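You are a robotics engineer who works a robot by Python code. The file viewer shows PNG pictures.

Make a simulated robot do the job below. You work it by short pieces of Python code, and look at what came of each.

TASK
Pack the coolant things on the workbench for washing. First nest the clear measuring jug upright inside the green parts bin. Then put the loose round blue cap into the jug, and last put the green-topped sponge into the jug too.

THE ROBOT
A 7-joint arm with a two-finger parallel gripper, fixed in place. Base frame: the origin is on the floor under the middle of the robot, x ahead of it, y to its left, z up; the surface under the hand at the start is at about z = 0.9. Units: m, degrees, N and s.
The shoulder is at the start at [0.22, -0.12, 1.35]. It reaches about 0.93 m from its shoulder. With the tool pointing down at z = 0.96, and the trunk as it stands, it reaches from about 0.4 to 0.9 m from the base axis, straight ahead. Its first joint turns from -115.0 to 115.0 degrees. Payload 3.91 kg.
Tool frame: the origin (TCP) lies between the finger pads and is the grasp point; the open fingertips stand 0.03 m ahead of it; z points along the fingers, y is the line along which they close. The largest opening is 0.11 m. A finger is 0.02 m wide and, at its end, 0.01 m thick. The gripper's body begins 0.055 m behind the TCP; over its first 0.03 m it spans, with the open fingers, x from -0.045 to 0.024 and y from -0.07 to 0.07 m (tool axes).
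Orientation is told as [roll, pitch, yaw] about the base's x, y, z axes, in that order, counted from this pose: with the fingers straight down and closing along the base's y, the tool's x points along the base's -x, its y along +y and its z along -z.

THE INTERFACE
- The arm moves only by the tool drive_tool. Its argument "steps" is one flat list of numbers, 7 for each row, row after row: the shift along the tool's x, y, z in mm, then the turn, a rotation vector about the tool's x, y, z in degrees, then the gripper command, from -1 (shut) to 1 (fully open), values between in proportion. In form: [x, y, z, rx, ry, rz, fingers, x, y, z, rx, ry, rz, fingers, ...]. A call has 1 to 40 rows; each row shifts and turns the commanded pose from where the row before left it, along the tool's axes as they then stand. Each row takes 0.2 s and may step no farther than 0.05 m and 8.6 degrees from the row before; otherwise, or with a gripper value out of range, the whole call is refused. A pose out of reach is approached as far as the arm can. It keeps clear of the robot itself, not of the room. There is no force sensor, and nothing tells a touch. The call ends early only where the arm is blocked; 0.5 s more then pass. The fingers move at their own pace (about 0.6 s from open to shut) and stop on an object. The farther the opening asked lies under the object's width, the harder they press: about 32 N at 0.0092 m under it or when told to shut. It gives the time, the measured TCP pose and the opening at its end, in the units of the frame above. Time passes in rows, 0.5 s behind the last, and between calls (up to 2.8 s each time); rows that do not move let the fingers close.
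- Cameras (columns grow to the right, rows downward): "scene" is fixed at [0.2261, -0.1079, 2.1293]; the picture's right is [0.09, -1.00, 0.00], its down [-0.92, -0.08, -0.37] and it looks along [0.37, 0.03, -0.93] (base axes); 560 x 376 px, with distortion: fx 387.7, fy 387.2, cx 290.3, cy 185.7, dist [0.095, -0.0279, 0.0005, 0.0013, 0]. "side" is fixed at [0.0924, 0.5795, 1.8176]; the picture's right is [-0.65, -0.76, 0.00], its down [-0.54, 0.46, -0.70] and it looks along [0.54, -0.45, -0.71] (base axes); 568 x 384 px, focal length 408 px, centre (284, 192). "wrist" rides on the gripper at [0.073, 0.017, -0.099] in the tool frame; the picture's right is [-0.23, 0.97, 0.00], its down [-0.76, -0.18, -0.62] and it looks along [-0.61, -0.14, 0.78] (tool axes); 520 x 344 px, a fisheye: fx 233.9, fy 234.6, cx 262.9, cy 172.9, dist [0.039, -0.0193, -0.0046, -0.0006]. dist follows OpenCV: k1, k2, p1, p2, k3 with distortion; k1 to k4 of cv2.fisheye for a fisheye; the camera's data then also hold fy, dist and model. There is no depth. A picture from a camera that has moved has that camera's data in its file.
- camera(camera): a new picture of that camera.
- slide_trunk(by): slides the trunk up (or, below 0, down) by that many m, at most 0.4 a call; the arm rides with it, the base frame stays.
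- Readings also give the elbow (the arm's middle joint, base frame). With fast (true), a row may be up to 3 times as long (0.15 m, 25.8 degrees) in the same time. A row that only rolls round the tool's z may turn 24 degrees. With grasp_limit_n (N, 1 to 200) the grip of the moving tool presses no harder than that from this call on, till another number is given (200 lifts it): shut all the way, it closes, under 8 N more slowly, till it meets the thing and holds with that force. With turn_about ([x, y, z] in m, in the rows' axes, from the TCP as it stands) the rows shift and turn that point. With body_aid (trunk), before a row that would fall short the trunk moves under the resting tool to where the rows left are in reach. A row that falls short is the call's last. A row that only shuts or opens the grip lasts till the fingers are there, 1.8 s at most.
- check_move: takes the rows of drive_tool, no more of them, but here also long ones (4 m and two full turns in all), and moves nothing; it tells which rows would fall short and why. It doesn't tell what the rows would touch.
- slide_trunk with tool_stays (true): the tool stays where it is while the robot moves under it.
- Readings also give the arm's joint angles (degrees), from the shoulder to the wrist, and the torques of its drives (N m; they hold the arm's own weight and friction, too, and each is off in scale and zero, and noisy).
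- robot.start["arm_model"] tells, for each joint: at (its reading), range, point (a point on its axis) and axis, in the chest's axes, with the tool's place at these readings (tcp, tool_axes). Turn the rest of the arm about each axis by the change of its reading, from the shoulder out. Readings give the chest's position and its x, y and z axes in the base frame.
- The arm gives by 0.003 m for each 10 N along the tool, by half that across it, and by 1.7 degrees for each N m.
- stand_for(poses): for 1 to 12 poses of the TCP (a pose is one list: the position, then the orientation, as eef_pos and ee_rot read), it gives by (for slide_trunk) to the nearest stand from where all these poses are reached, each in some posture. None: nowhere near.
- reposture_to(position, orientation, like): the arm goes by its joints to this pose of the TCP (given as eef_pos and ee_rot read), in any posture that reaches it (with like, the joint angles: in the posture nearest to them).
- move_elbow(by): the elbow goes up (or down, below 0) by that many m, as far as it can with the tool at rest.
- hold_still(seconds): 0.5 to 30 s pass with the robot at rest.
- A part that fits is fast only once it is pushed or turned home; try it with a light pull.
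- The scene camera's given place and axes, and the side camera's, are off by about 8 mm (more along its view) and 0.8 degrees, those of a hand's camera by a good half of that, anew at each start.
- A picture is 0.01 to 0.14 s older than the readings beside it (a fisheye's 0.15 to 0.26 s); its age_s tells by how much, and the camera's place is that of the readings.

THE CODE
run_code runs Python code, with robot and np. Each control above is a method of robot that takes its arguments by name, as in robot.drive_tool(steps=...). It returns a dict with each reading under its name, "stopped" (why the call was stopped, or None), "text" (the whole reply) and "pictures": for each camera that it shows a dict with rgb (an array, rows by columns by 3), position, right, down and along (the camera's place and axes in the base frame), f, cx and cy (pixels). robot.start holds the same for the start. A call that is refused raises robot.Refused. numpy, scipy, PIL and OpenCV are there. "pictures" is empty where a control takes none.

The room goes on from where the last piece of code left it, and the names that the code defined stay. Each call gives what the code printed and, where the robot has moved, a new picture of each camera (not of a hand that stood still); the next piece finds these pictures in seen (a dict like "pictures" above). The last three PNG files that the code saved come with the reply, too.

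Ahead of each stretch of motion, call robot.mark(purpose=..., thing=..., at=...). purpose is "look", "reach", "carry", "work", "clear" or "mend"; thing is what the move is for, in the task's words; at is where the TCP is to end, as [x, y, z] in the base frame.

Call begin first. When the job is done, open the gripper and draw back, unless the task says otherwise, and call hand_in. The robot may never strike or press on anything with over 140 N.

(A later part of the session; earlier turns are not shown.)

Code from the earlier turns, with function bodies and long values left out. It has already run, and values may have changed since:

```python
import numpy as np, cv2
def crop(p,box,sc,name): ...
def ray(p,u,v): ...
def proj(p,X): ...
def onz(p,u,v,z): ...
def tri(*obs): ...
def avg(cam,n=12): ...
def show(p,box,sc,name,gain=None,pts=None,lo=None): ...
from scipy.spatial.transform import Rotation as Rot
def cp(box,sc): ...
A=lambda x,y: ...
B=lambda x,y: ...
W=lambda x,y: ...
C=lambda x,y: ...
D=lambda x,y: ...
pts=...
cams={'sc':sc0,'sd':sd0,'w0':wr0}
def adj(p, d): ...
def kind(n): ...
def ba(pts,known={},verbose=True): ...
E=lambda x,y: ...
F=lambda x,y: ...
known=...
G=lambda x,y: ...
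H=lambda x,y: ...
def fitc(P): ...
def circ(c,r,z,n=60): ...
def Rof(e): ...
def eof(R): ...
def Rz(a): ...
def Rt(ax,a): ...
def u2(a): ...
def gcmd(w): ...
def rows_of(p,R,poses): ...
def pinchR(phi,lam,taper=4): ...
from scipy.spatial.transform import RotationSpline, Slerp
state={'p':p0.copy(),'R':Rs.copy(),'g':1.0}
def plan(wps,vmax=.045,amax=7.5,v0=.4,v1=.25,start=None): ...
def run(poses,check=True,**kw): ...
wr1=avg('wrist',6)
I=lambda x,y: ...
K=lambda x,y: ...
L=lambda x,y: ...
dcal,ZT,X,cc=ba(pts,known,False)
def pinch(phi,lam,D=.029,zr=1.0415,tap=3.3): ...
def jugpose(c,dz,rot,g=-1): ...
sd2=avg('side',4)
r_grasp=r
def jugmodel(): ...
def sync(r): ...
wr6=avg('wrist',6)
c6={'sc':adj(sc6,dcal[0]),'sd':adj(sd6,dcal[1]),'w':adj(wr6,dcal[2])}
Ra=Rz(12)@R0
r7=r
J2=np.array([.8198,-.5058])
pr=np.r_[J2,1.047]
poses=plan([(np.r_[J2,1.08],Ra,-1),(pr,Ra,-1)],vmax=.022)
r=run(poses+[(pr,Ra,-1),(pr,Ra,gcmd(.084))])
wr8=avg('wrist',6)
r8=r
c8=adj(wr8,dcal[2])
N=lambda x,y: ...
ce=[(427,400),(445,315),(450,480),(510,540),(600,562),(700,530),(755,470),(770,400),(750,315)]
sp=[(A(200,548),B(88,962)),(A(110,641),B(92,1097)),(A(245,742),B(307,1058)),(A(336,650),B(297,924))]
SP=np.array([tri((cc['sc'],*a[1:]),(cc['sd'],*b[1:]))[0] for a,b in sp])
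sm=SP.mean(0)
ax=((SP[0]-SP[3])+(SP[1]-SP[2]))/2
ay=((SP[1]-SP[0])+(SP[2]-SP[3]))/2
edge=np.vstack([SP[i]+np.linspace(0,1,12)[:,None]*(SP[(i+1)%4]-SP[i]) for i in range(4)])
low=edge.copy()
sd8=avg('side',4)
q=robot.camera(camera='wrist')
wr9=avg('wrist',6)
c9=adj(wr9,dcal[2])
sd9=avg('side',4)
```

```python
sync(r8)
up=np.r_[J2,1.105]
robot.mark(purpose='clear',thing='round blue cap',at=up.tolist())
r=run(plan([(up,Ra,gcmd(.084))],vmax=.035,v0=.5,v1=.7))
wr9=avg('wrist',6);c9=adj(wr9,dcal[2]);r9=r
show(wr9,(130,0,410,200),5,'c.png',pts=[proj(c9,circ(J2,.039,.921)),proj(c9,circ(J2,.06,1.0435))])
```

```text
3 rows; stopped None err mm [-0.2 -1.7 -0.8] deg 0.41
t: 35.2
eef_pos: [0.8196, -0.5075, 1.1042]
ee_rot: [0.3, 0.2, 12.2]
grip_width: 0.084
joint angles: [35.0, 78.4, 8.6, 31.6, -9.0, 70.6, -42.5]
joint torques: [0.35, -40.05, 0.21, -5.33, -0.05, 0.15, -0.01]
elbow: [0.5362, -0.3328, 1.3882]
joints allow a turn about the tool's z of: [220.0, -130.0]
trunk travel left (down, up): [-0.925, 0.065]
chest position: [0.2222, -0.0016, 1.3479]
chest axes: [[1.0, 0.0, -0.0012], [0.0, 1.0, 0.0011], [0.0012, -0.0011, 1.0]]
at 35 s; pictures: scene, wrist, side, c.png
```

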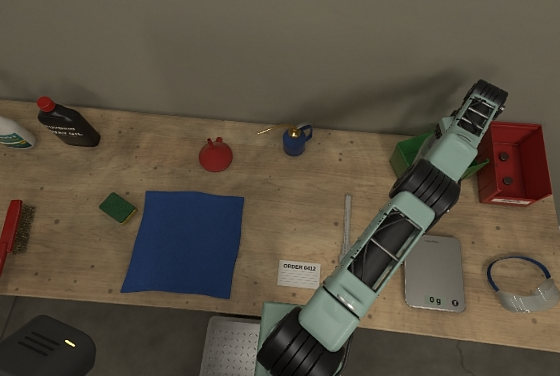

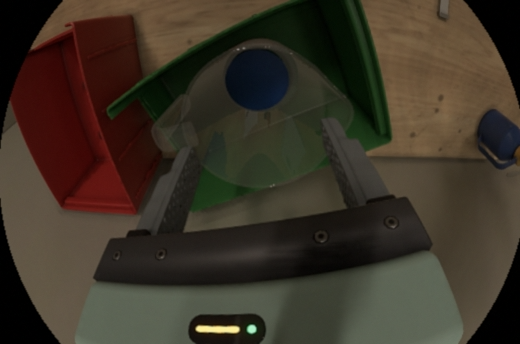

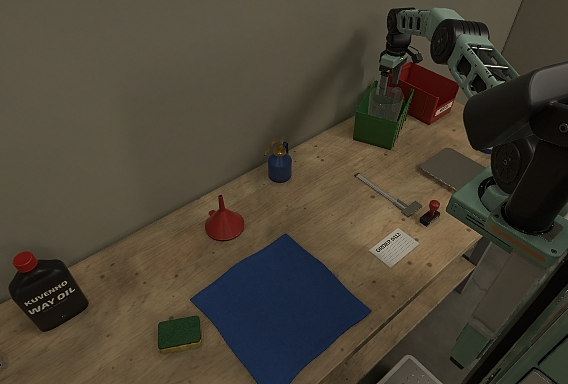

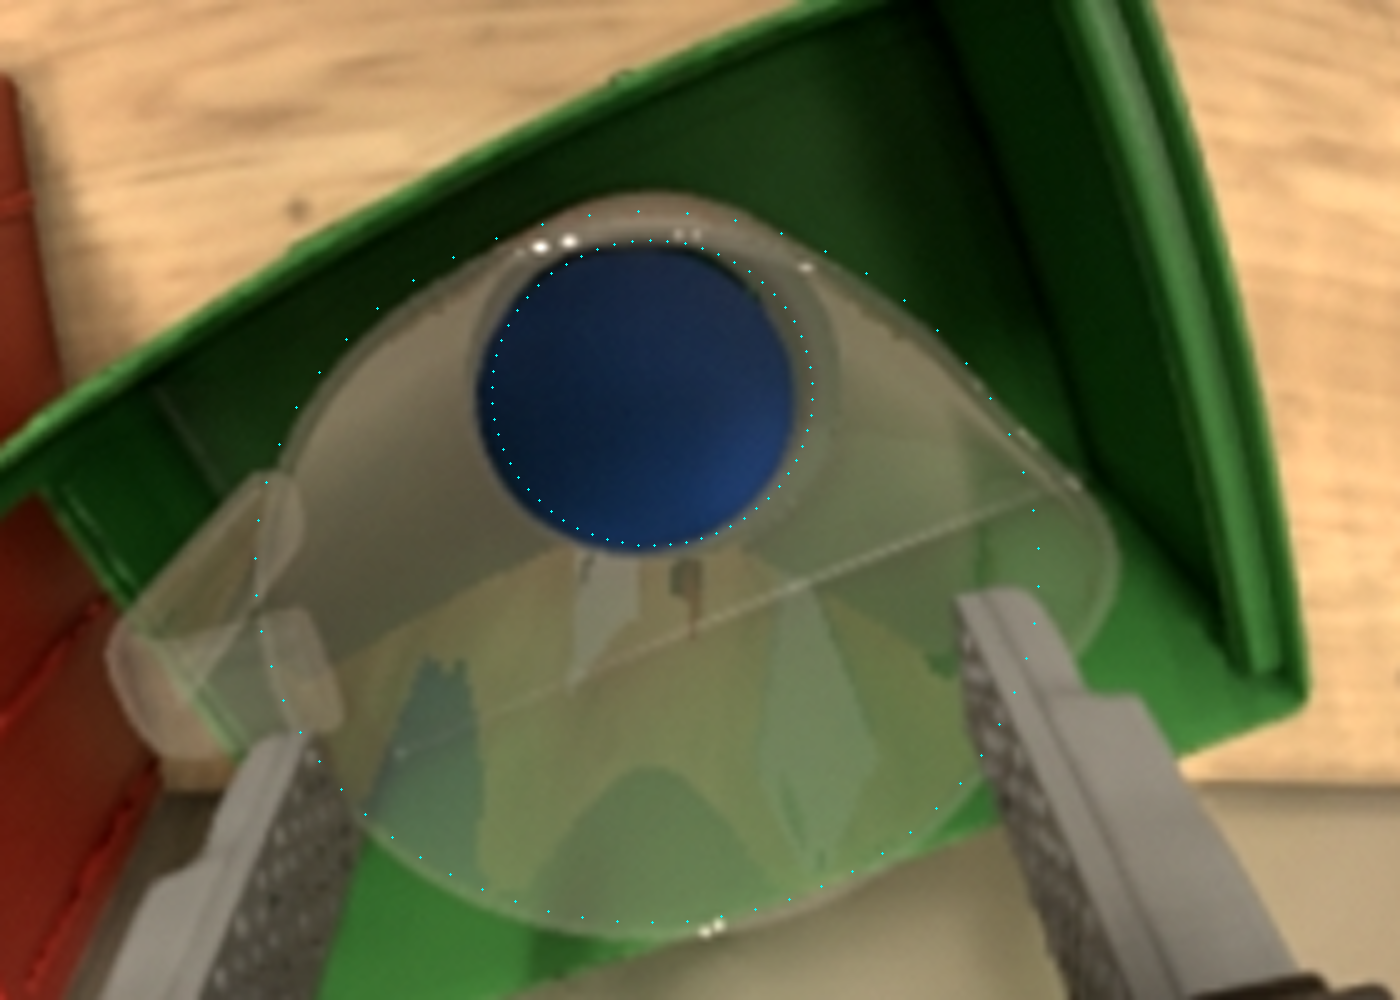

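```python
N=lambda x,y:cp((130,0),5)(x,y)
print('rim',fitc([onz(c9,*N(*q),1.0435) for q in[(257,580),(280,475),(320,390),(400,313),(470,272),(540,243),(360,828),(450,893),(560,930),(660,940),(780,915),(880,868),(960,810)]]))
# camera housing against its optical centre, in the earlier side picture
pg=np.array(r_grasp['eef_pos']);Rg=Rof(r_grasp['ee_rot'])
cpos=pg+Rg@[.073,.017,-.099]
dn=[cpos-[0,0,h] for h in(0,.01,.02,.03)]
show(sd2,(150,180,220,250),12,'a.png',pts=[proj(cc['sd'],dn)])
TH=48;sa=60.7
sm=np.array([.579,.482,ZT+.0145])
Rsp=Rof([0,-TH,sa])
tip=sm-.012*u2(sa);tip[2]=ZT+.004+.01*np.sin(np.radians(TH))
psp=tip-.03*Rsp[:,2];print(psp,'camera centre z',(psp+Rsp@[.073,.017,-.099])[2])
def boxpts(c,ax,half):
    g=np.array([[a,b,d] for a in np.linspace(-1,1,9) for b in(-1,1) for d in(-1,1)])
    return c+(g*half)@np.array(ax)
SPt=(boxpts(sm,[u2(sa),u2(sa+90),[0,0,1]],[.047,.031,.0145])-psp)@Rsp
def fingers(w):
    return np.array([[x,s*(w/2+(.0095 if z>.003 else .014)),z] for x in(-.01,.01) for s in(-1,1) for z in np.r_[np.linspace(-.055,.002,20),np.linspace(.004,.03,8)]])
body=np.array([[x,y,-.055] for x in(-.045,.024) for y in(-.07,.07)])
def clear(P,c):
    P=P[P[:,2]<1.0445];return np.min(.057-(1.0435-P[:,2])*.064-np.hypot(P[:,0]-c[0],P[:,1]-c[1]))
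J3=np.array([.8213,-.5056])
for beta in(10,14,18,22):
    R=Rof([0,beta,75])
    z=.920+.008-(SPt@R.T)[:,2].min()
    best=max(((min(clear(np.r_[J3,z]+o*u2(-105)+SPt@R.T,J3),clear(np.r_[J3,z]+o*u2(-105)+fingers(.072)@R.T,J3)),o) for o in np.arange(-.02,.02,.001)))
    print(beta,round(z,4),np.round(best,4),'body z',round((body@R.T)[:,2].min()+z,4))
```

```text
rim (array([ 0.8233, -0.5056,  0.0606]), np.float64(0.0011))
[0.56221695 0.45209296 0.92702553] camera centre z 0.9390198833010586
10 1.0136 [0.0028 0.005 ] body z 1.06
14 1.0146 [0.0038 0.001 ] body z 1.057
18 1.0151 [0.0036 0.001 ] body z 1.0535
22 1.0152 [0.0029 0.002 ] body z 1.0493
at 35 s; pictures: a.png
```

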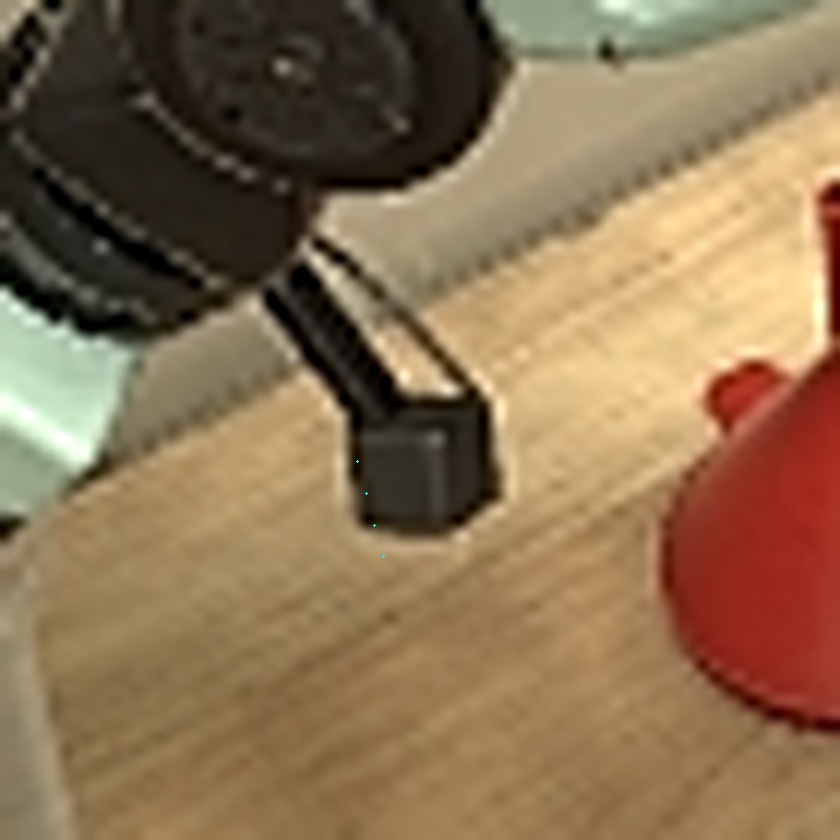

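```python
sync(r9)
TH=50;Rsp=Rof([0,-TH,sa])
tip=sm-.012*u2(sa);tip[2]=ZT+.004+.01*np.sin(np.radians(TH))
psp=tip-.03*Rsp[:,2]
pre=psp-.045*Rsp[:,2]+[0,0,.035]
sl=Slerp([0,1],Rot.from_matrix([state['R'],Rsp]))
gs=gcmd(.092)
wps=[(np.array([.785,-.44,1.13]),sl(.04).as_matrix(),gcmd(.084)),(np.array([.66,-.08,1.13]),sl(.45).as_matrix(),gs),(np.array([.56,.29,1.055]),sl(.9).as_matrix(),gs),(pre,Rsp,gs)]
Rp=Rof([0,16,75])
print(robot.check_move(steps=rows_of(state['p'],state['R'],wps+[(psp,Rsp,0),(psp+[0,0,.08],Rsp,0),(np.array([.68,0,1.15]),Rof([0,-20,67]),0),(np.r_[J3,1.16],Rp,0),(np.r_[J3,1.02],Rp,0)]))['text'])
robot.mark(purpose='reach',thing='green-topped sponge',at=psp.tolist())
r=run(plan(wps,vmax=.048,v0=.6,v1=.3))
wrA=avg('wrist',6);cA=adj(wrA,dcal[2]);rA=r
show(wrA,(130,0,410,200),5,'c.png',pts=[proj(cA,edge),proj(cA,low)])
scA=avg('scene',4);show(scA,(385,100,500,205),8,'a.png')
```

```text
every row is in reach
23 rows; stopped None err mm [1.3 1.5 1.2] deg 0.21
t: 41.0
eef_pos: [0.5463, 0.4229, 0.9916]
ee_rot: [0.3, -50.0, 60.4]
grip_width: 0.0921
joint angles: [-34.0, 76.6, 31.6, 98.7, 10.4, -40.6, -42.5]
joint torques: [0.8, -32.56, 6.38, -1.12, -0.46, -0.99, 0.13]
elbow: [0.5195, 0.1073, 1.4088]
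joints allow a turn about the tool's z of: [130.0, -230.0]
trunk travel left (down, up): [-0.925, 0.065]
chest position: [0.2213, -0.0004, 1.3519]
chest axes: [[1.0, 0.0, -0.001], [0.0, 1.0, -0.0002], [0.001, 0.0002, 1.0]]
at 41 s; pictures: scene, wrist, side, c.png, a.png
```

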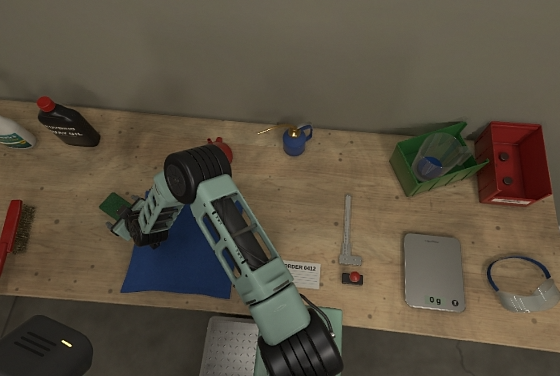

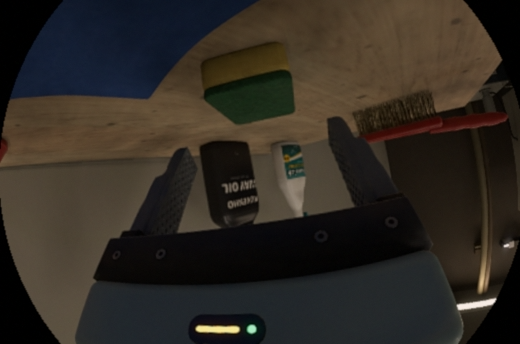

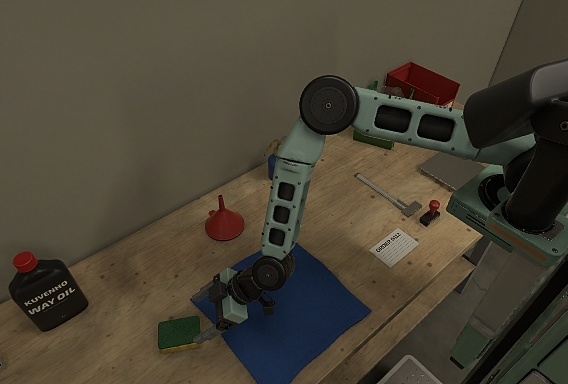

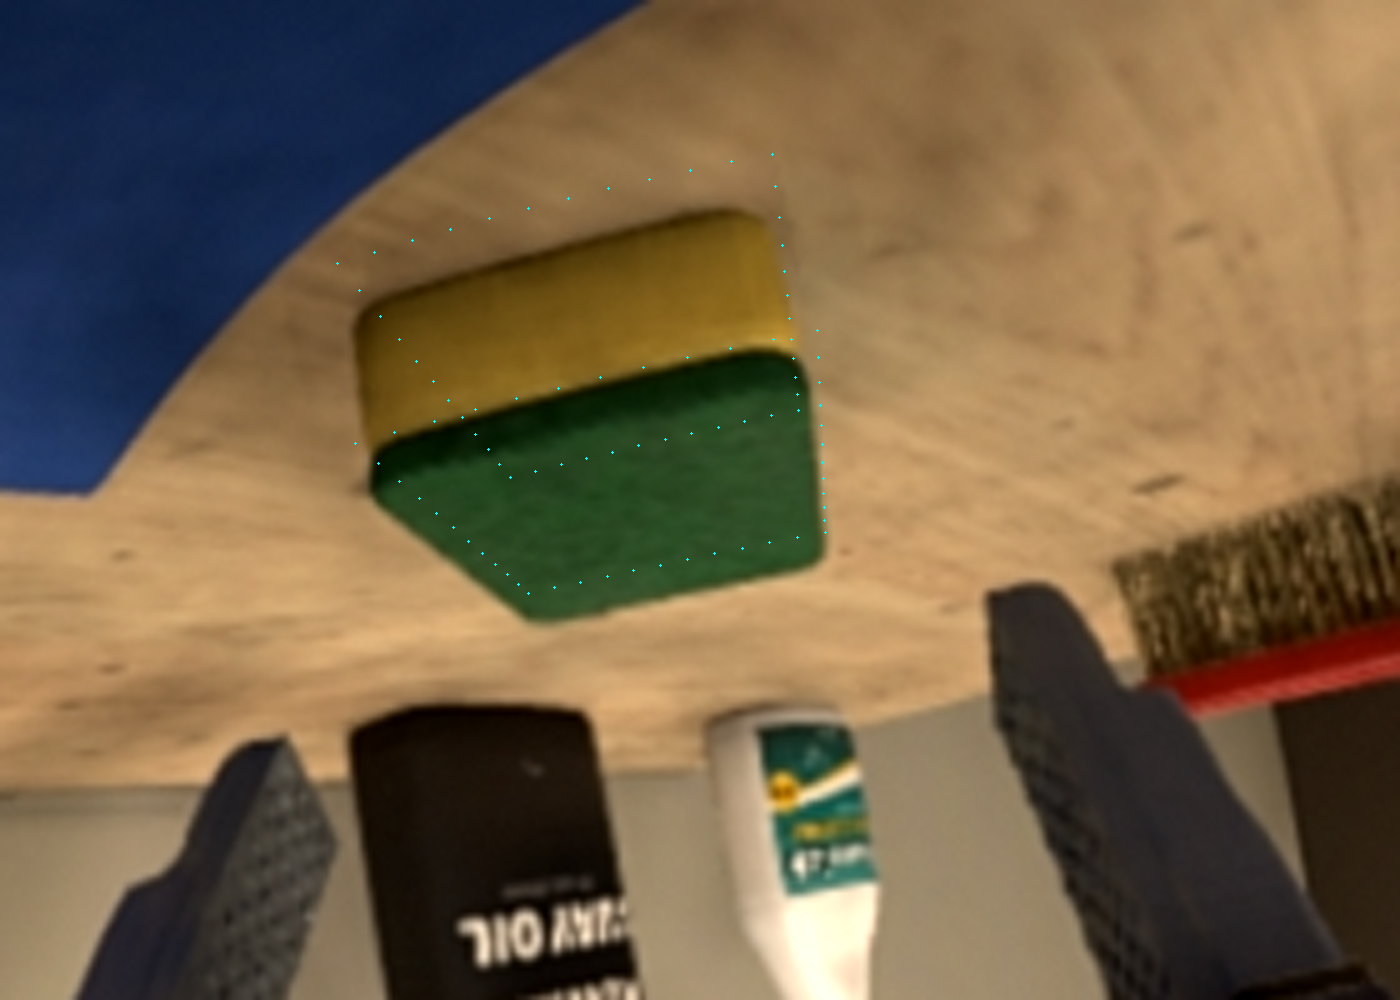

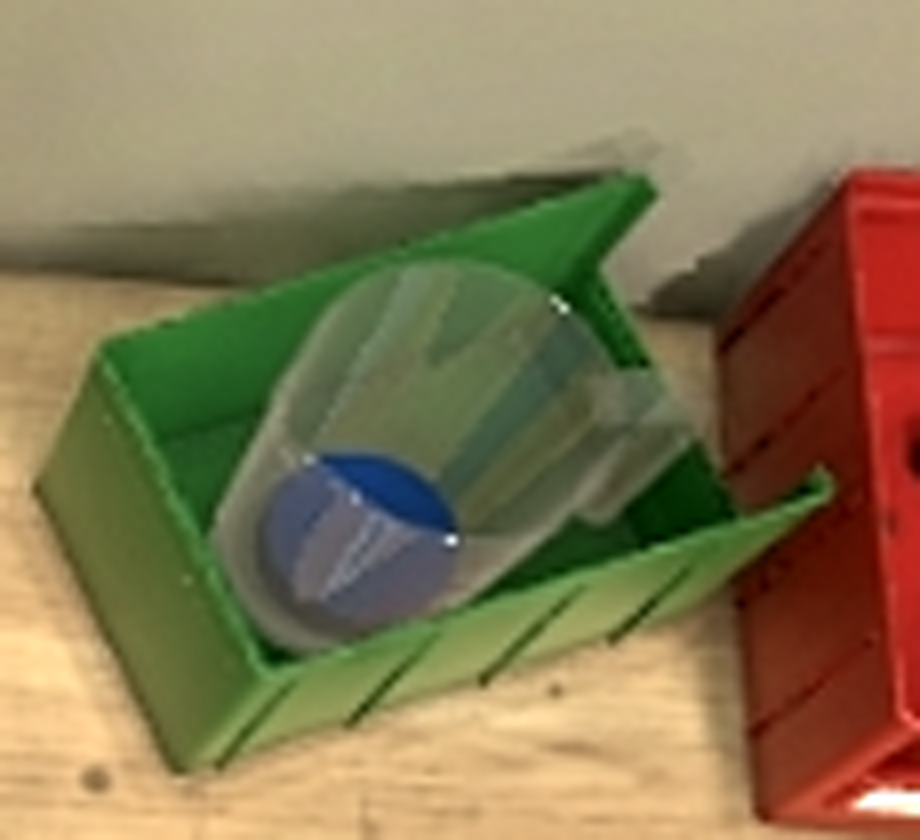

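```python
for nm,c in(('A',cA),('6',c6['w']),('9',c9)):
    print(nm,{n:np.round((proj(c,X[n])[0]-[130,0]+.5)*5-.5).astype(int).tolist() for n in X if 130<proj(c,X[n])[0][0]<410 and 0<proj(c,X[n])[0][1]<200})
for z in(.8955,.898,.9,.902):
    nb=[onz(cA,*N(*q),z) for q in[(430,283),(550,247),(680,215)]]
    nt=[onz(cA,*N(*q),z+.029) for q in[(430,465),(580,425),(740,387)]]
    ft=[onz(cA,*N(*q),z+.029) for q in[(590,613),(680,594),(780,573)]]
    print(z,[np.round([(p-sm)@u2(sa) for p in g],4) for g in(nb,nt,ft)],
      'sides',np.round([(onz(cA,*N(*q),z+.029)-sm)@u2(sa+90) for q in[(400,520),(500,597),(811,420),(824,530)]],4))
```

```text
A {'cl1': [90, 460], 'k4': [125, 534], 'k8': [1016, 921], 'k11': [1128, 906], 'k12': [586, 866], 'k17': [640, 867], 'cap': [200, 817], 'bin_nb_top': [765, 849], 'bin_nf_top': [555, 886], 'bin_nb_bot': [639, 866], 'red1': [166, 952], 'red4': [1219, 857], 'k19': [113, 652], 'k20': [381, 463], 'k21': [604, 604], 'k22': [195, 727], 'k23': [89, 741]}
6 {'cl2': [1230, 802], 'k2': [712, 944], 'k8': [323, 356], 'cap': [644, 569]}
9 {'k17': [290, 206], 'bin_fb_top': [1272, 693], 'bin_fb_bot': [1083, 466]}
0.8955 [array([-0.0365, -0.0374, -0.0377]), array([-0.0325, -0.0332, -0.0341]), array([0.0716, 0.0717, 0.0709])] sides [-0.0388 -0.0378  0.0312  0.0322]
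0.898 [array([-0.0403, -0.0412, -0.0415]), array([-0.038 , -0.0387, -0.0396]), array([0.0625, 0.0626, 0.0618])] sides [-0.0367 -0.0358  0.0309  0.0319]
0.9 [array([-0.0434, -0.0443, -0.0446]), array([-0.0424, -0.0431, -0.044 ]), array([0.0552, 0.0553, 0.0546])] sides [-0.035  -0.0341  0.0306  0.0316]
0.902 [array([-0.0465, -0.0473, -0.0476]), array([-0.0469, -0.0475, -0.0484]), array([0.0479, 0.048 , 0.0473])] sides [-0.0334 -0.0325  0.0303  0.0313]
at 41 s; pictures: none, as the robot has not moved
```

```python
cams['wA']=wrA;cams['w6']=wr6;cams['w9']=wr9
NA=lambda c,x,y:(c,)+cp((130,0),5)(x,y)
pts['cl1'][1].append(NA('wA',91,494));pts['k4'][1].append(NA('wA',122,554));pts['k19'][1].append(NA('wA',110,668))
pts['k2'][1].append(NA('w6',714,943));pts['k8'][1].append(NA('w6',327,351));pts['k17'][1].append(NA('w9',296,209))
dcal2,ZT2,X2,cc2=ba(pts,known,False)
print(np.round(dcal2,4),ZT2)
for n in('cl1','k4','k19','k2','k8','k17','cap','bin_nb_top'):print(n,np.round(X2[n],4),[(c,np.round(proj(cc2[c],X2[n])[0]-(u,v),1).tolist()) for c,u,v in pts[n][1]])
for n,(Xk,obs) in known.items(): print(n,[np.round(proj(cc2[c],Xk)[0]-(u,v),1).tolist() for c,u,v in obs])
SP2=np.array([tri((cc2['sc'],*a[1:]),(cc2['sd'],*b[1:]))[0] for a,b in sp]);print(SP2.mean(0))
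print(fitc([onz(cc2['w9'],*N(*q),1.0435+ZT2-ZT) for q in[(257,580),(280,475),(320,390),(400,313),(470,272),(540,243),(360,828),(450,893),(560,930),(660,940),(780,915),(880,868),(960,810)]]))
```

```text
[[-0.0041 -0.003   0.0232 -0.0024 -0.0018 -0.0063]
 [ 0.002   0.0019  0.0016  0.0086 -0.0013 -0.0034]
 [ 0.004  -0.0026 -0.0053  0.0021  0.003  -0.0022]] 0.8990798107748778
cl1 [0.6503 0.4143 0.905 ] [('sc', [-0.2, -0.1]), ('sd', [-0.4, -0.2]), ('w0', [0.5, 0.3]), ('w1', [0.3, 0.7]), ('wA', [-0.6, -0.4])]
k4 [0.6886 0.4407 0.8997] [('sc', [-0.1, 0.1]), ('sd', [-0.2, 0.1]), ('w1', [-0.1, 0.1]), ('wA', [-0.2, -0.3])]
k19 [0.7718 0.4776 0.8995] [('sd', [0.1, -0.0]), ('w1', [-0.1, 0.1]), ('wA', [-0.1, -0.3])]
k2 [ 0.6994 -0.0188  0.8987] [('sc', [-0.1, 0.1]), ('sd', [0.1, 0.3]), ('w0', [-0.2, -0.6]), ('w6', [0.0, 0.5])]
k8 [ 0.5669 -0.0843  0.8988] [('sc', [-0.3, 0.2]), ('sd', [0.2, 0.2]), ('w0', [0.2, -0.8]), ('w6', [-0.1, 0.4])]
k17 [ 0.7685 -0.5953  0.8989] [('sc', [-0.2, -0.3]), ('w0', [0.3, 0.6]), ('w9', [-0.2, -0.4])]
cap [ 0.6028 -0.0314  0.9156] [('sc', [0.1, -0.1]), ('sd', [0.1, 0.1]), ('w0', [0.1, 0.1])]
bin_nb_top [ 0.7107 -0.4408  1.0204] [('sd', [0.2, 0.3]), ('w0', [-0.3, 0.3]), ('sc', [-0.5, -0.1])]
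a [[-2.2, -1.1], [0.0, 0.4]]
b [[0.7, -0.5], [0.3, -0.3]]
c [[1.2, -0.3], [-0.4, -0.8]]
d [[-0.2, -0.5]]
e [[0.1, 0.5]]
f [[-0.8, 0.3]]
g [[1.9, -0.1]]
h [[2.0, 0.4]]
[0.57953331 0.47977497 0.9282565 ]
(array([ 0.8214, -0.5055,  0.06  ]), np.float64(0.0011))
at 41 s; pictures: none, as the robot has not moved
```

```python
dcal=dcal2;ZT=.9
sync(rA)
sm=np.array([.579,.482,ZT+.0145])-.0012*u2(sa+90)+.002*u2(sa)
tip=sm-.012*u2(sa);tip[2]=ZT+.0045+.01*np.sin(np.radians(TH))
psp=tip-.03*Rsp[:,2];print(psp)
robot.mark(purpose='reach',thing='green-topped sponge',at=psp.tolist())
r=run(plan([(psp,Rsp,gcmd(.088))],vmax=.03)+[(psp,Rsp,-1)],grasp_limit_n=10)
wrB=avg('wrist',6);cB=adj(wrB,dcal[2]);rB=r
show(wrB,(110,40,410,260),4,'c.png')
sdB=avg('side',4);show(sdB,(140,270,300,384),7,'b.png')
```

```text
[0.563906   0.45265073 0.93144407]
5 rows; stopped None err mm [ 1.3  0.2 -0.6] deg 0.3
t: 45.9
eef_pos: [0.5652, 0.4529, 0.9308]
ee_rot: [-0.2, -50.1, 60.6]
grip_width: 0.0494
joint angles: [-36.7, 85.3, 30.7, 85.1, 8.8, -35.9, -43.5]
joint torques: [0.54, -31.58, 5.84, -1.06, -0.35, -0.7, 0.09]
elbow: [0.5146, 0.1256, 1.3437]
joints allow a turn about the tool's z of: [110.0, -230.0]
trunk travel left (down, up): [-0.925, 0.065]
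chest position: [0.2207, 0.0004, 1.3447]
chest axes: [[1.0, 0.0, -0.0009], [0.0, 1.0, -0.0002], [0.0009, 0.0002, 1.0]]
at 46 s; pictures: scene, wrist, side, c.png, b.png
```

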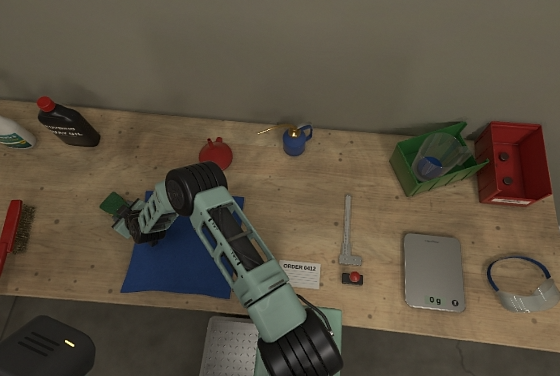

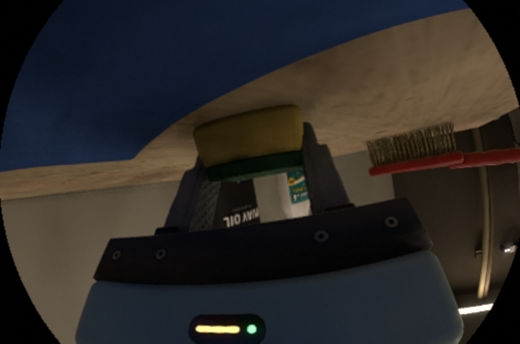

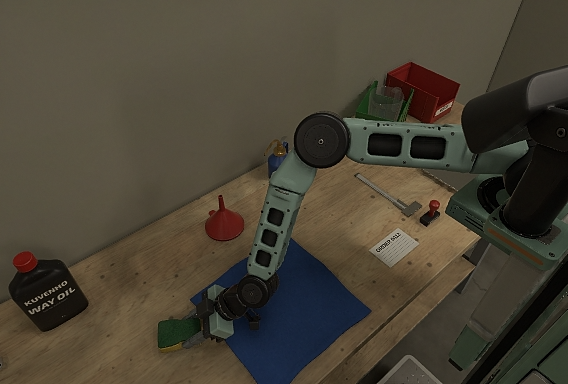

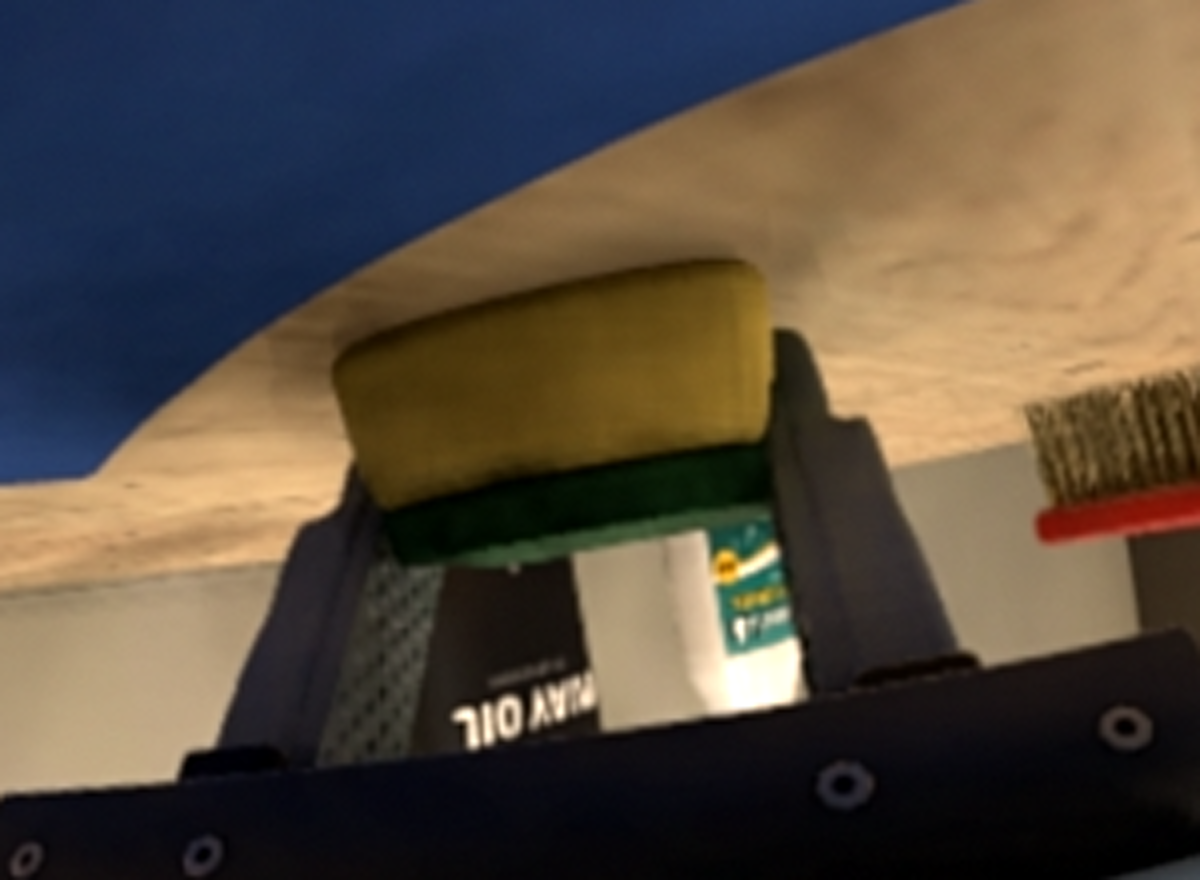

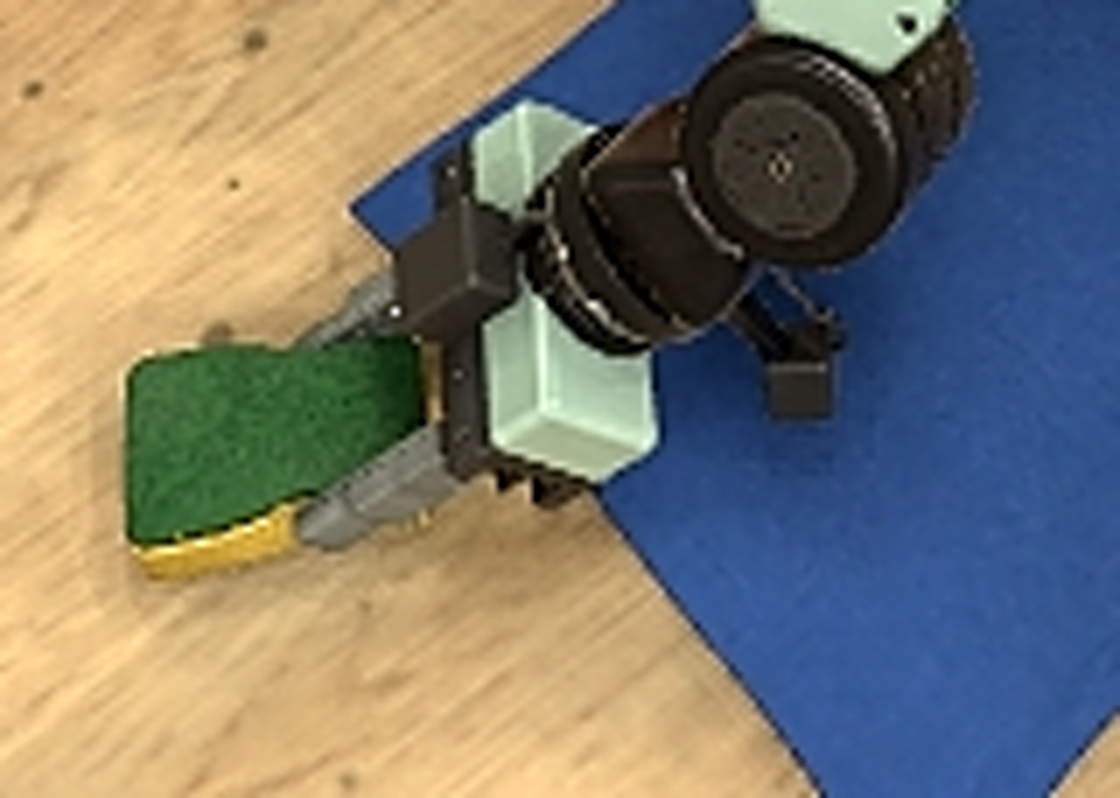

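```python
sync(rB)
pB,RB=state['p'].copy(),state['R'].copy()
SPt=(boxpts(sm,[u2(sa),u2(sa+90),[0,0,1]],[.047,.031,.0145])-pB)@RB
Rp=Rof([0,16,75]);J3=np.array([.8214,-.5055])
sl=Slerp([0,1],Rot.from_matrix([RB,Rp]))
zlow=(SPt@Rp.T)[:,2].min();print(zlow)
above=np.r_[J3,1.047+.022-zlow]+.001*u2(-105)
wps=[(pB+[.002,-.004,.05],RB,-1),(np.array([.6,.33,1.10]),sl(.2).as_matrix(),-1),(np.array([.68,-.05,1.19]),sl(.62).as_matrix(),-1),(np.array([.785,-.42,1.185]),sl(.96).as_matrix(),-1),(above,Rp,-1)]
robot.mark(purpose='carry',thing='green-topped sponge',at=np.r_[J3,1.02].tolist())
r=run(plan(wps,vmax=.048))
scC=avg('scene',4);sdC=avg('side',4);wrC=avg('wrist',6);rC=r
cC={'sc':adj(scC,dcal[0]),'sd':adj(sdC,dcal[1]),'w':adj(wrC,dcal[2])}
Wm=np.array(r['eef_pos'])+SPt@Rof(r['ee_rot']).T
Mj=[circ(J3,.06,1.047),Wm]
show(sdC,(345,10,445,145),9,'b.png',pts=[proj(cC['sd'],m) for m in Mj])
show(wrC,(130,0,410,240),5,'c.png',pts=[proj(cC['w'],m) for m in Mj])
show(scC,(400,70,520,200),8,'a.png',pts=[proj(cC['sc'],m) for m in Mj])
```

```text
-0.08679985078667932
25 rows; stopped None err mm [1.3 0.6 1.1] deg 0.32
t: 51.4
eef_pos: [0.8224, -0.5059, 1.1569]
ee_rot: [0.0, 15.7, 75.1]
grip_width: 0.0397
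joint angles: [27.4, 69.3, -2.3, 42.2, -14.5, 65.4, -97.5]
joint torques: [0.48, -39.8, -2.41, -4.61, -0.34, -0.1, 0.08]
elbow: [0.5478, -0.29, 1.4439]
joints allow a turn about the tool's z of: [290.0, -80.0]
trunk travel left (down, up): [-0.92, 0.07]
chest position: [0.2214, -0.0021, 1.3448]
chest axes: [[1.0, 0.0, -0.0012], [0.0, 1.0, 0.001], [0.0012, -0.001, 1.0]]
at 51 s; pictures: scene, wrist, side, b.png, c.png, a.png
```

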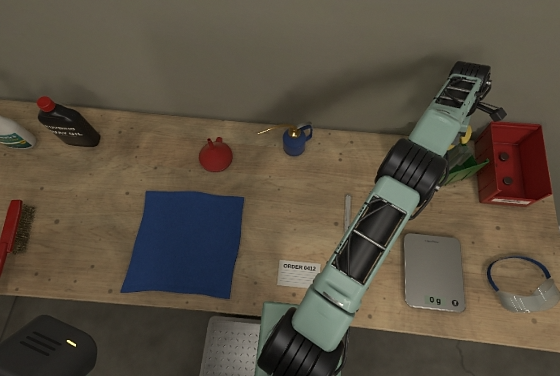

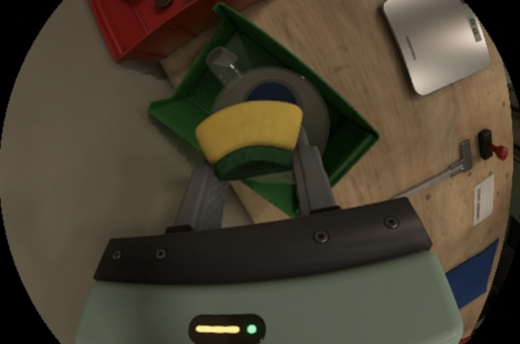

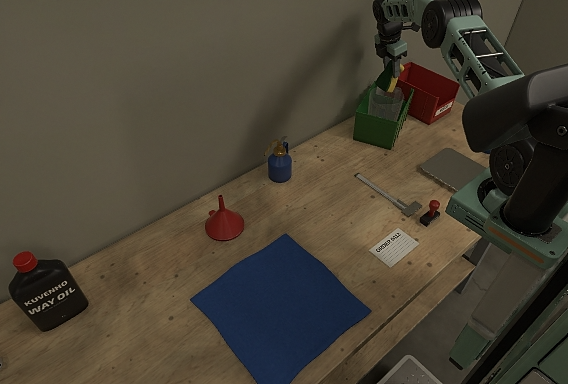

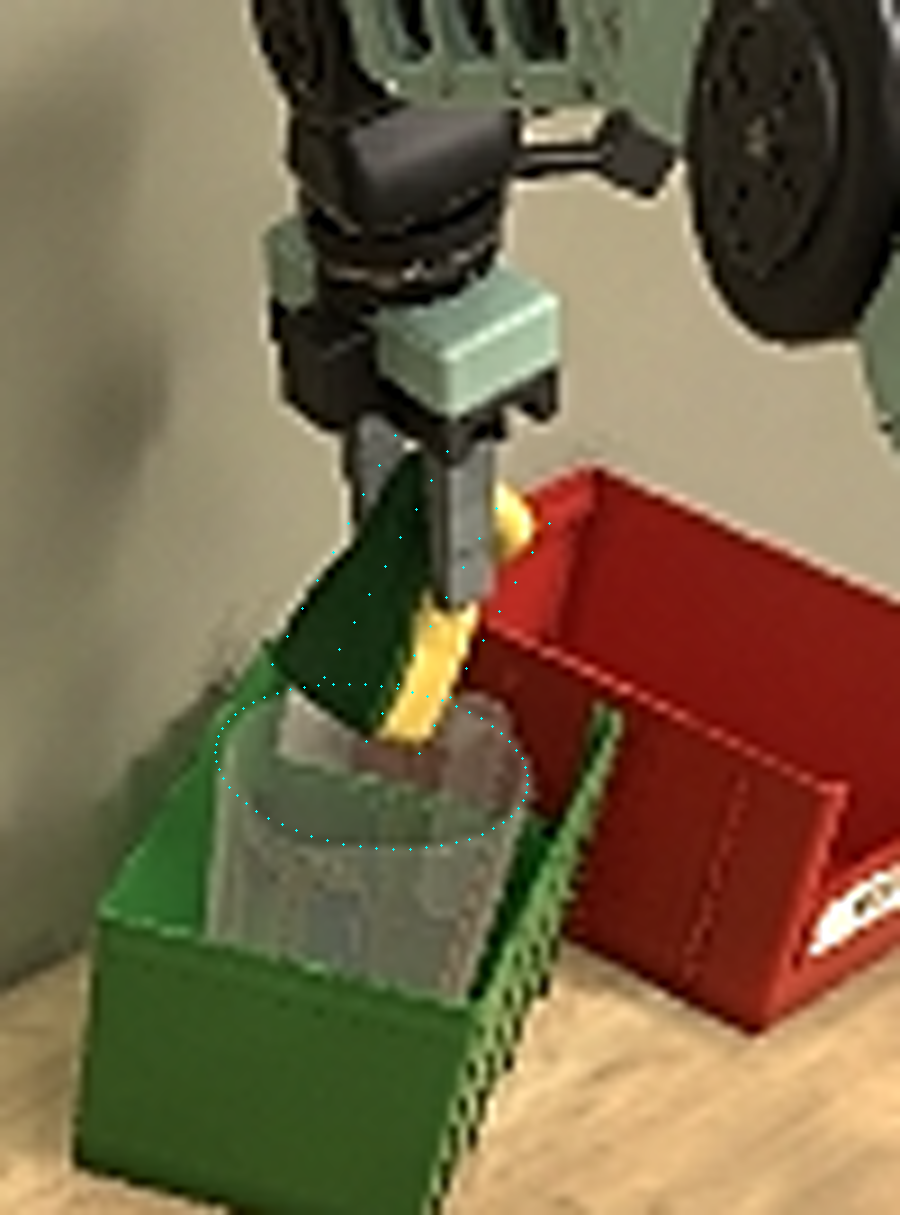

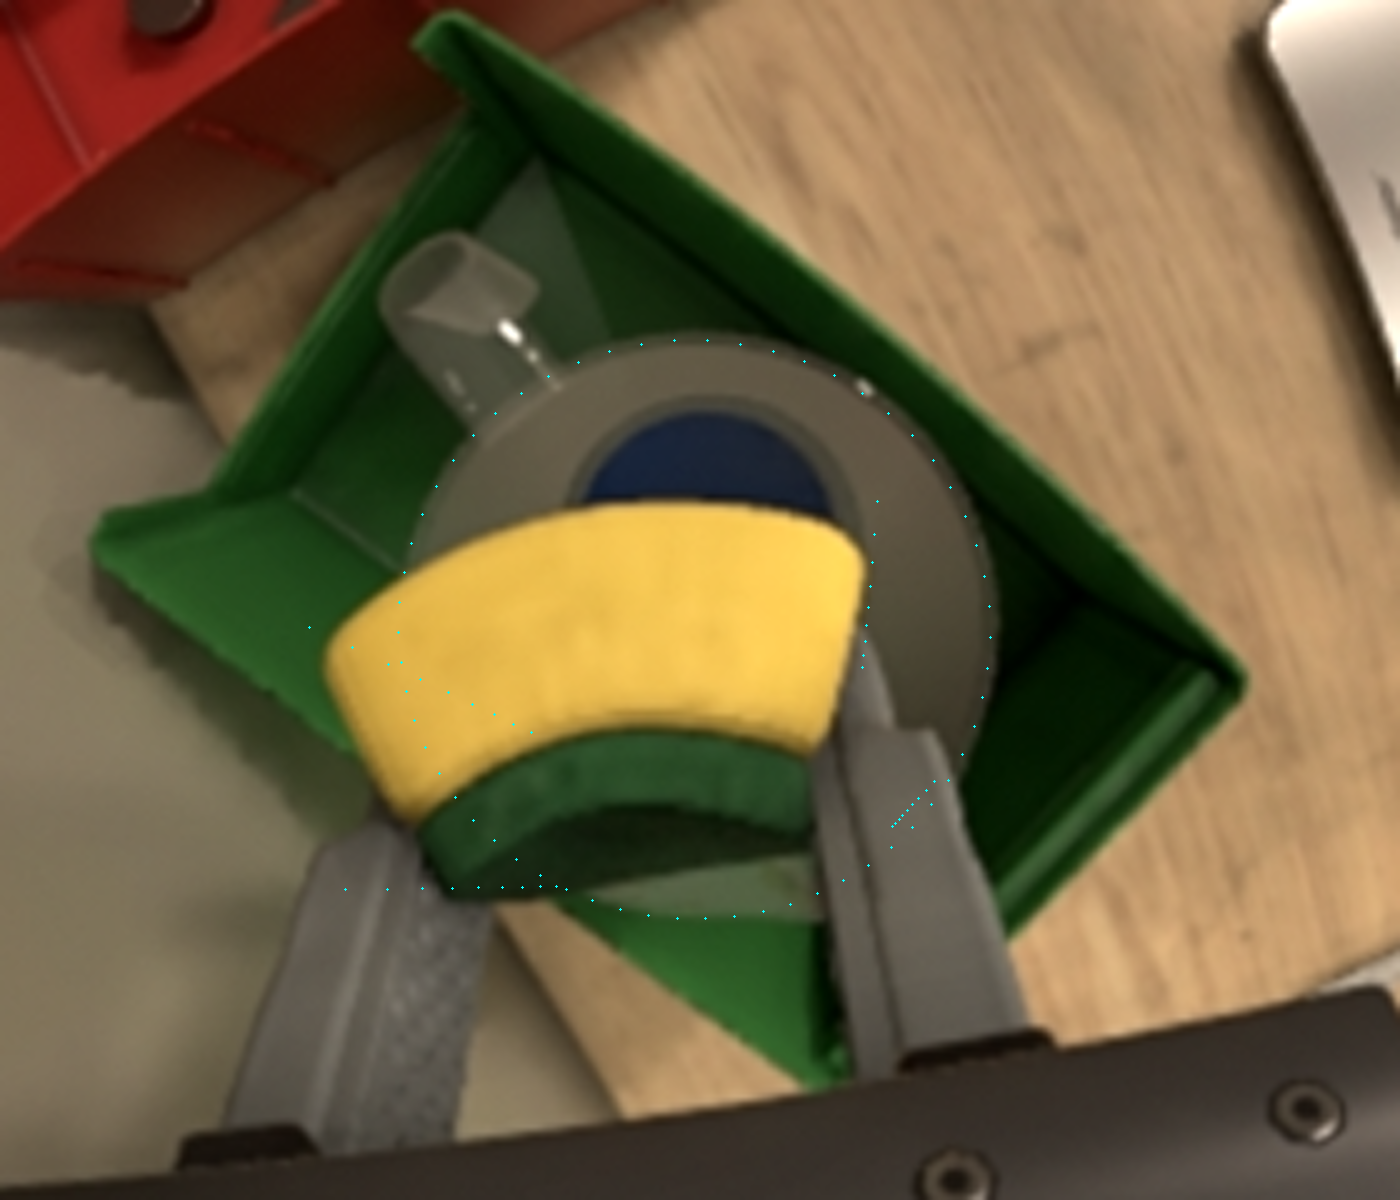

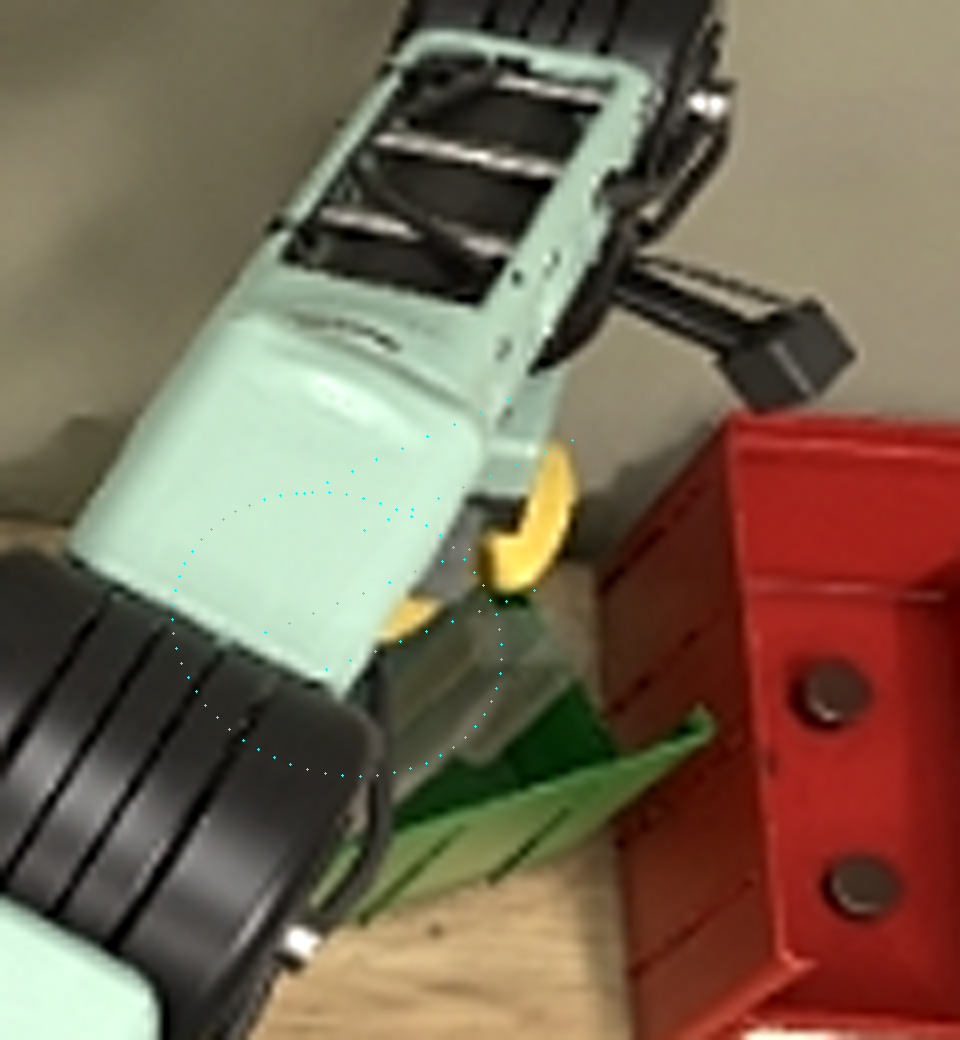

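```python
sync(rC)
pd=np.r_[J3,1.017]+.002*u2(-105)
robot.mark(purpose='carry',thing='green-topped sponge',at=pd.tolist())
go=gcmd(.073)
r=run(plan([(pd,Rp,-1)],vmax=.028,v1=.15)+[(pd,Rp,-1),(pd,Rp,go),(pd,Rp,go)])
wrD=avg('wrist',6);sdD=avg('side',4);rD=r
show(sdD,(345,30,445,155),9,'b.png')
show(wrD,(80,0,440,260),4,'c.png')
```

```text
10 rows; stopped None err mm [ 2.2 -0.5  0.5] deg 0.65
t: 54.6
eef_pos: [0.8231, -0.5079, 1.0175]
ee_rot: [-0.2, 16.6, 75.1]
grip_width: 0.0724
joint angles: [27.3, 84.6, -3.1, 33.9, -15.4, 58.6, -94.8]
joint torques: [0.3, -40.07, -2.18, -4.68, -0.22, -0.06, 0.1]
elbow: [0.5591, -0.2983, 1.3431]
joints allow a turn about the tool's z of: [280.0, -80.0]
trunk travel left (down, up): [-0.92, 0.07]
chest position: [0.2215, -0.0021, 1.3447]
chest axes: [[1.0, 0.0, -0.0012], [0.0, 1.0, 0.001], [0.0012, -0.001, 1.0]]
at 55 s; pictures: scene, wrist, side, b.png, c.png
```

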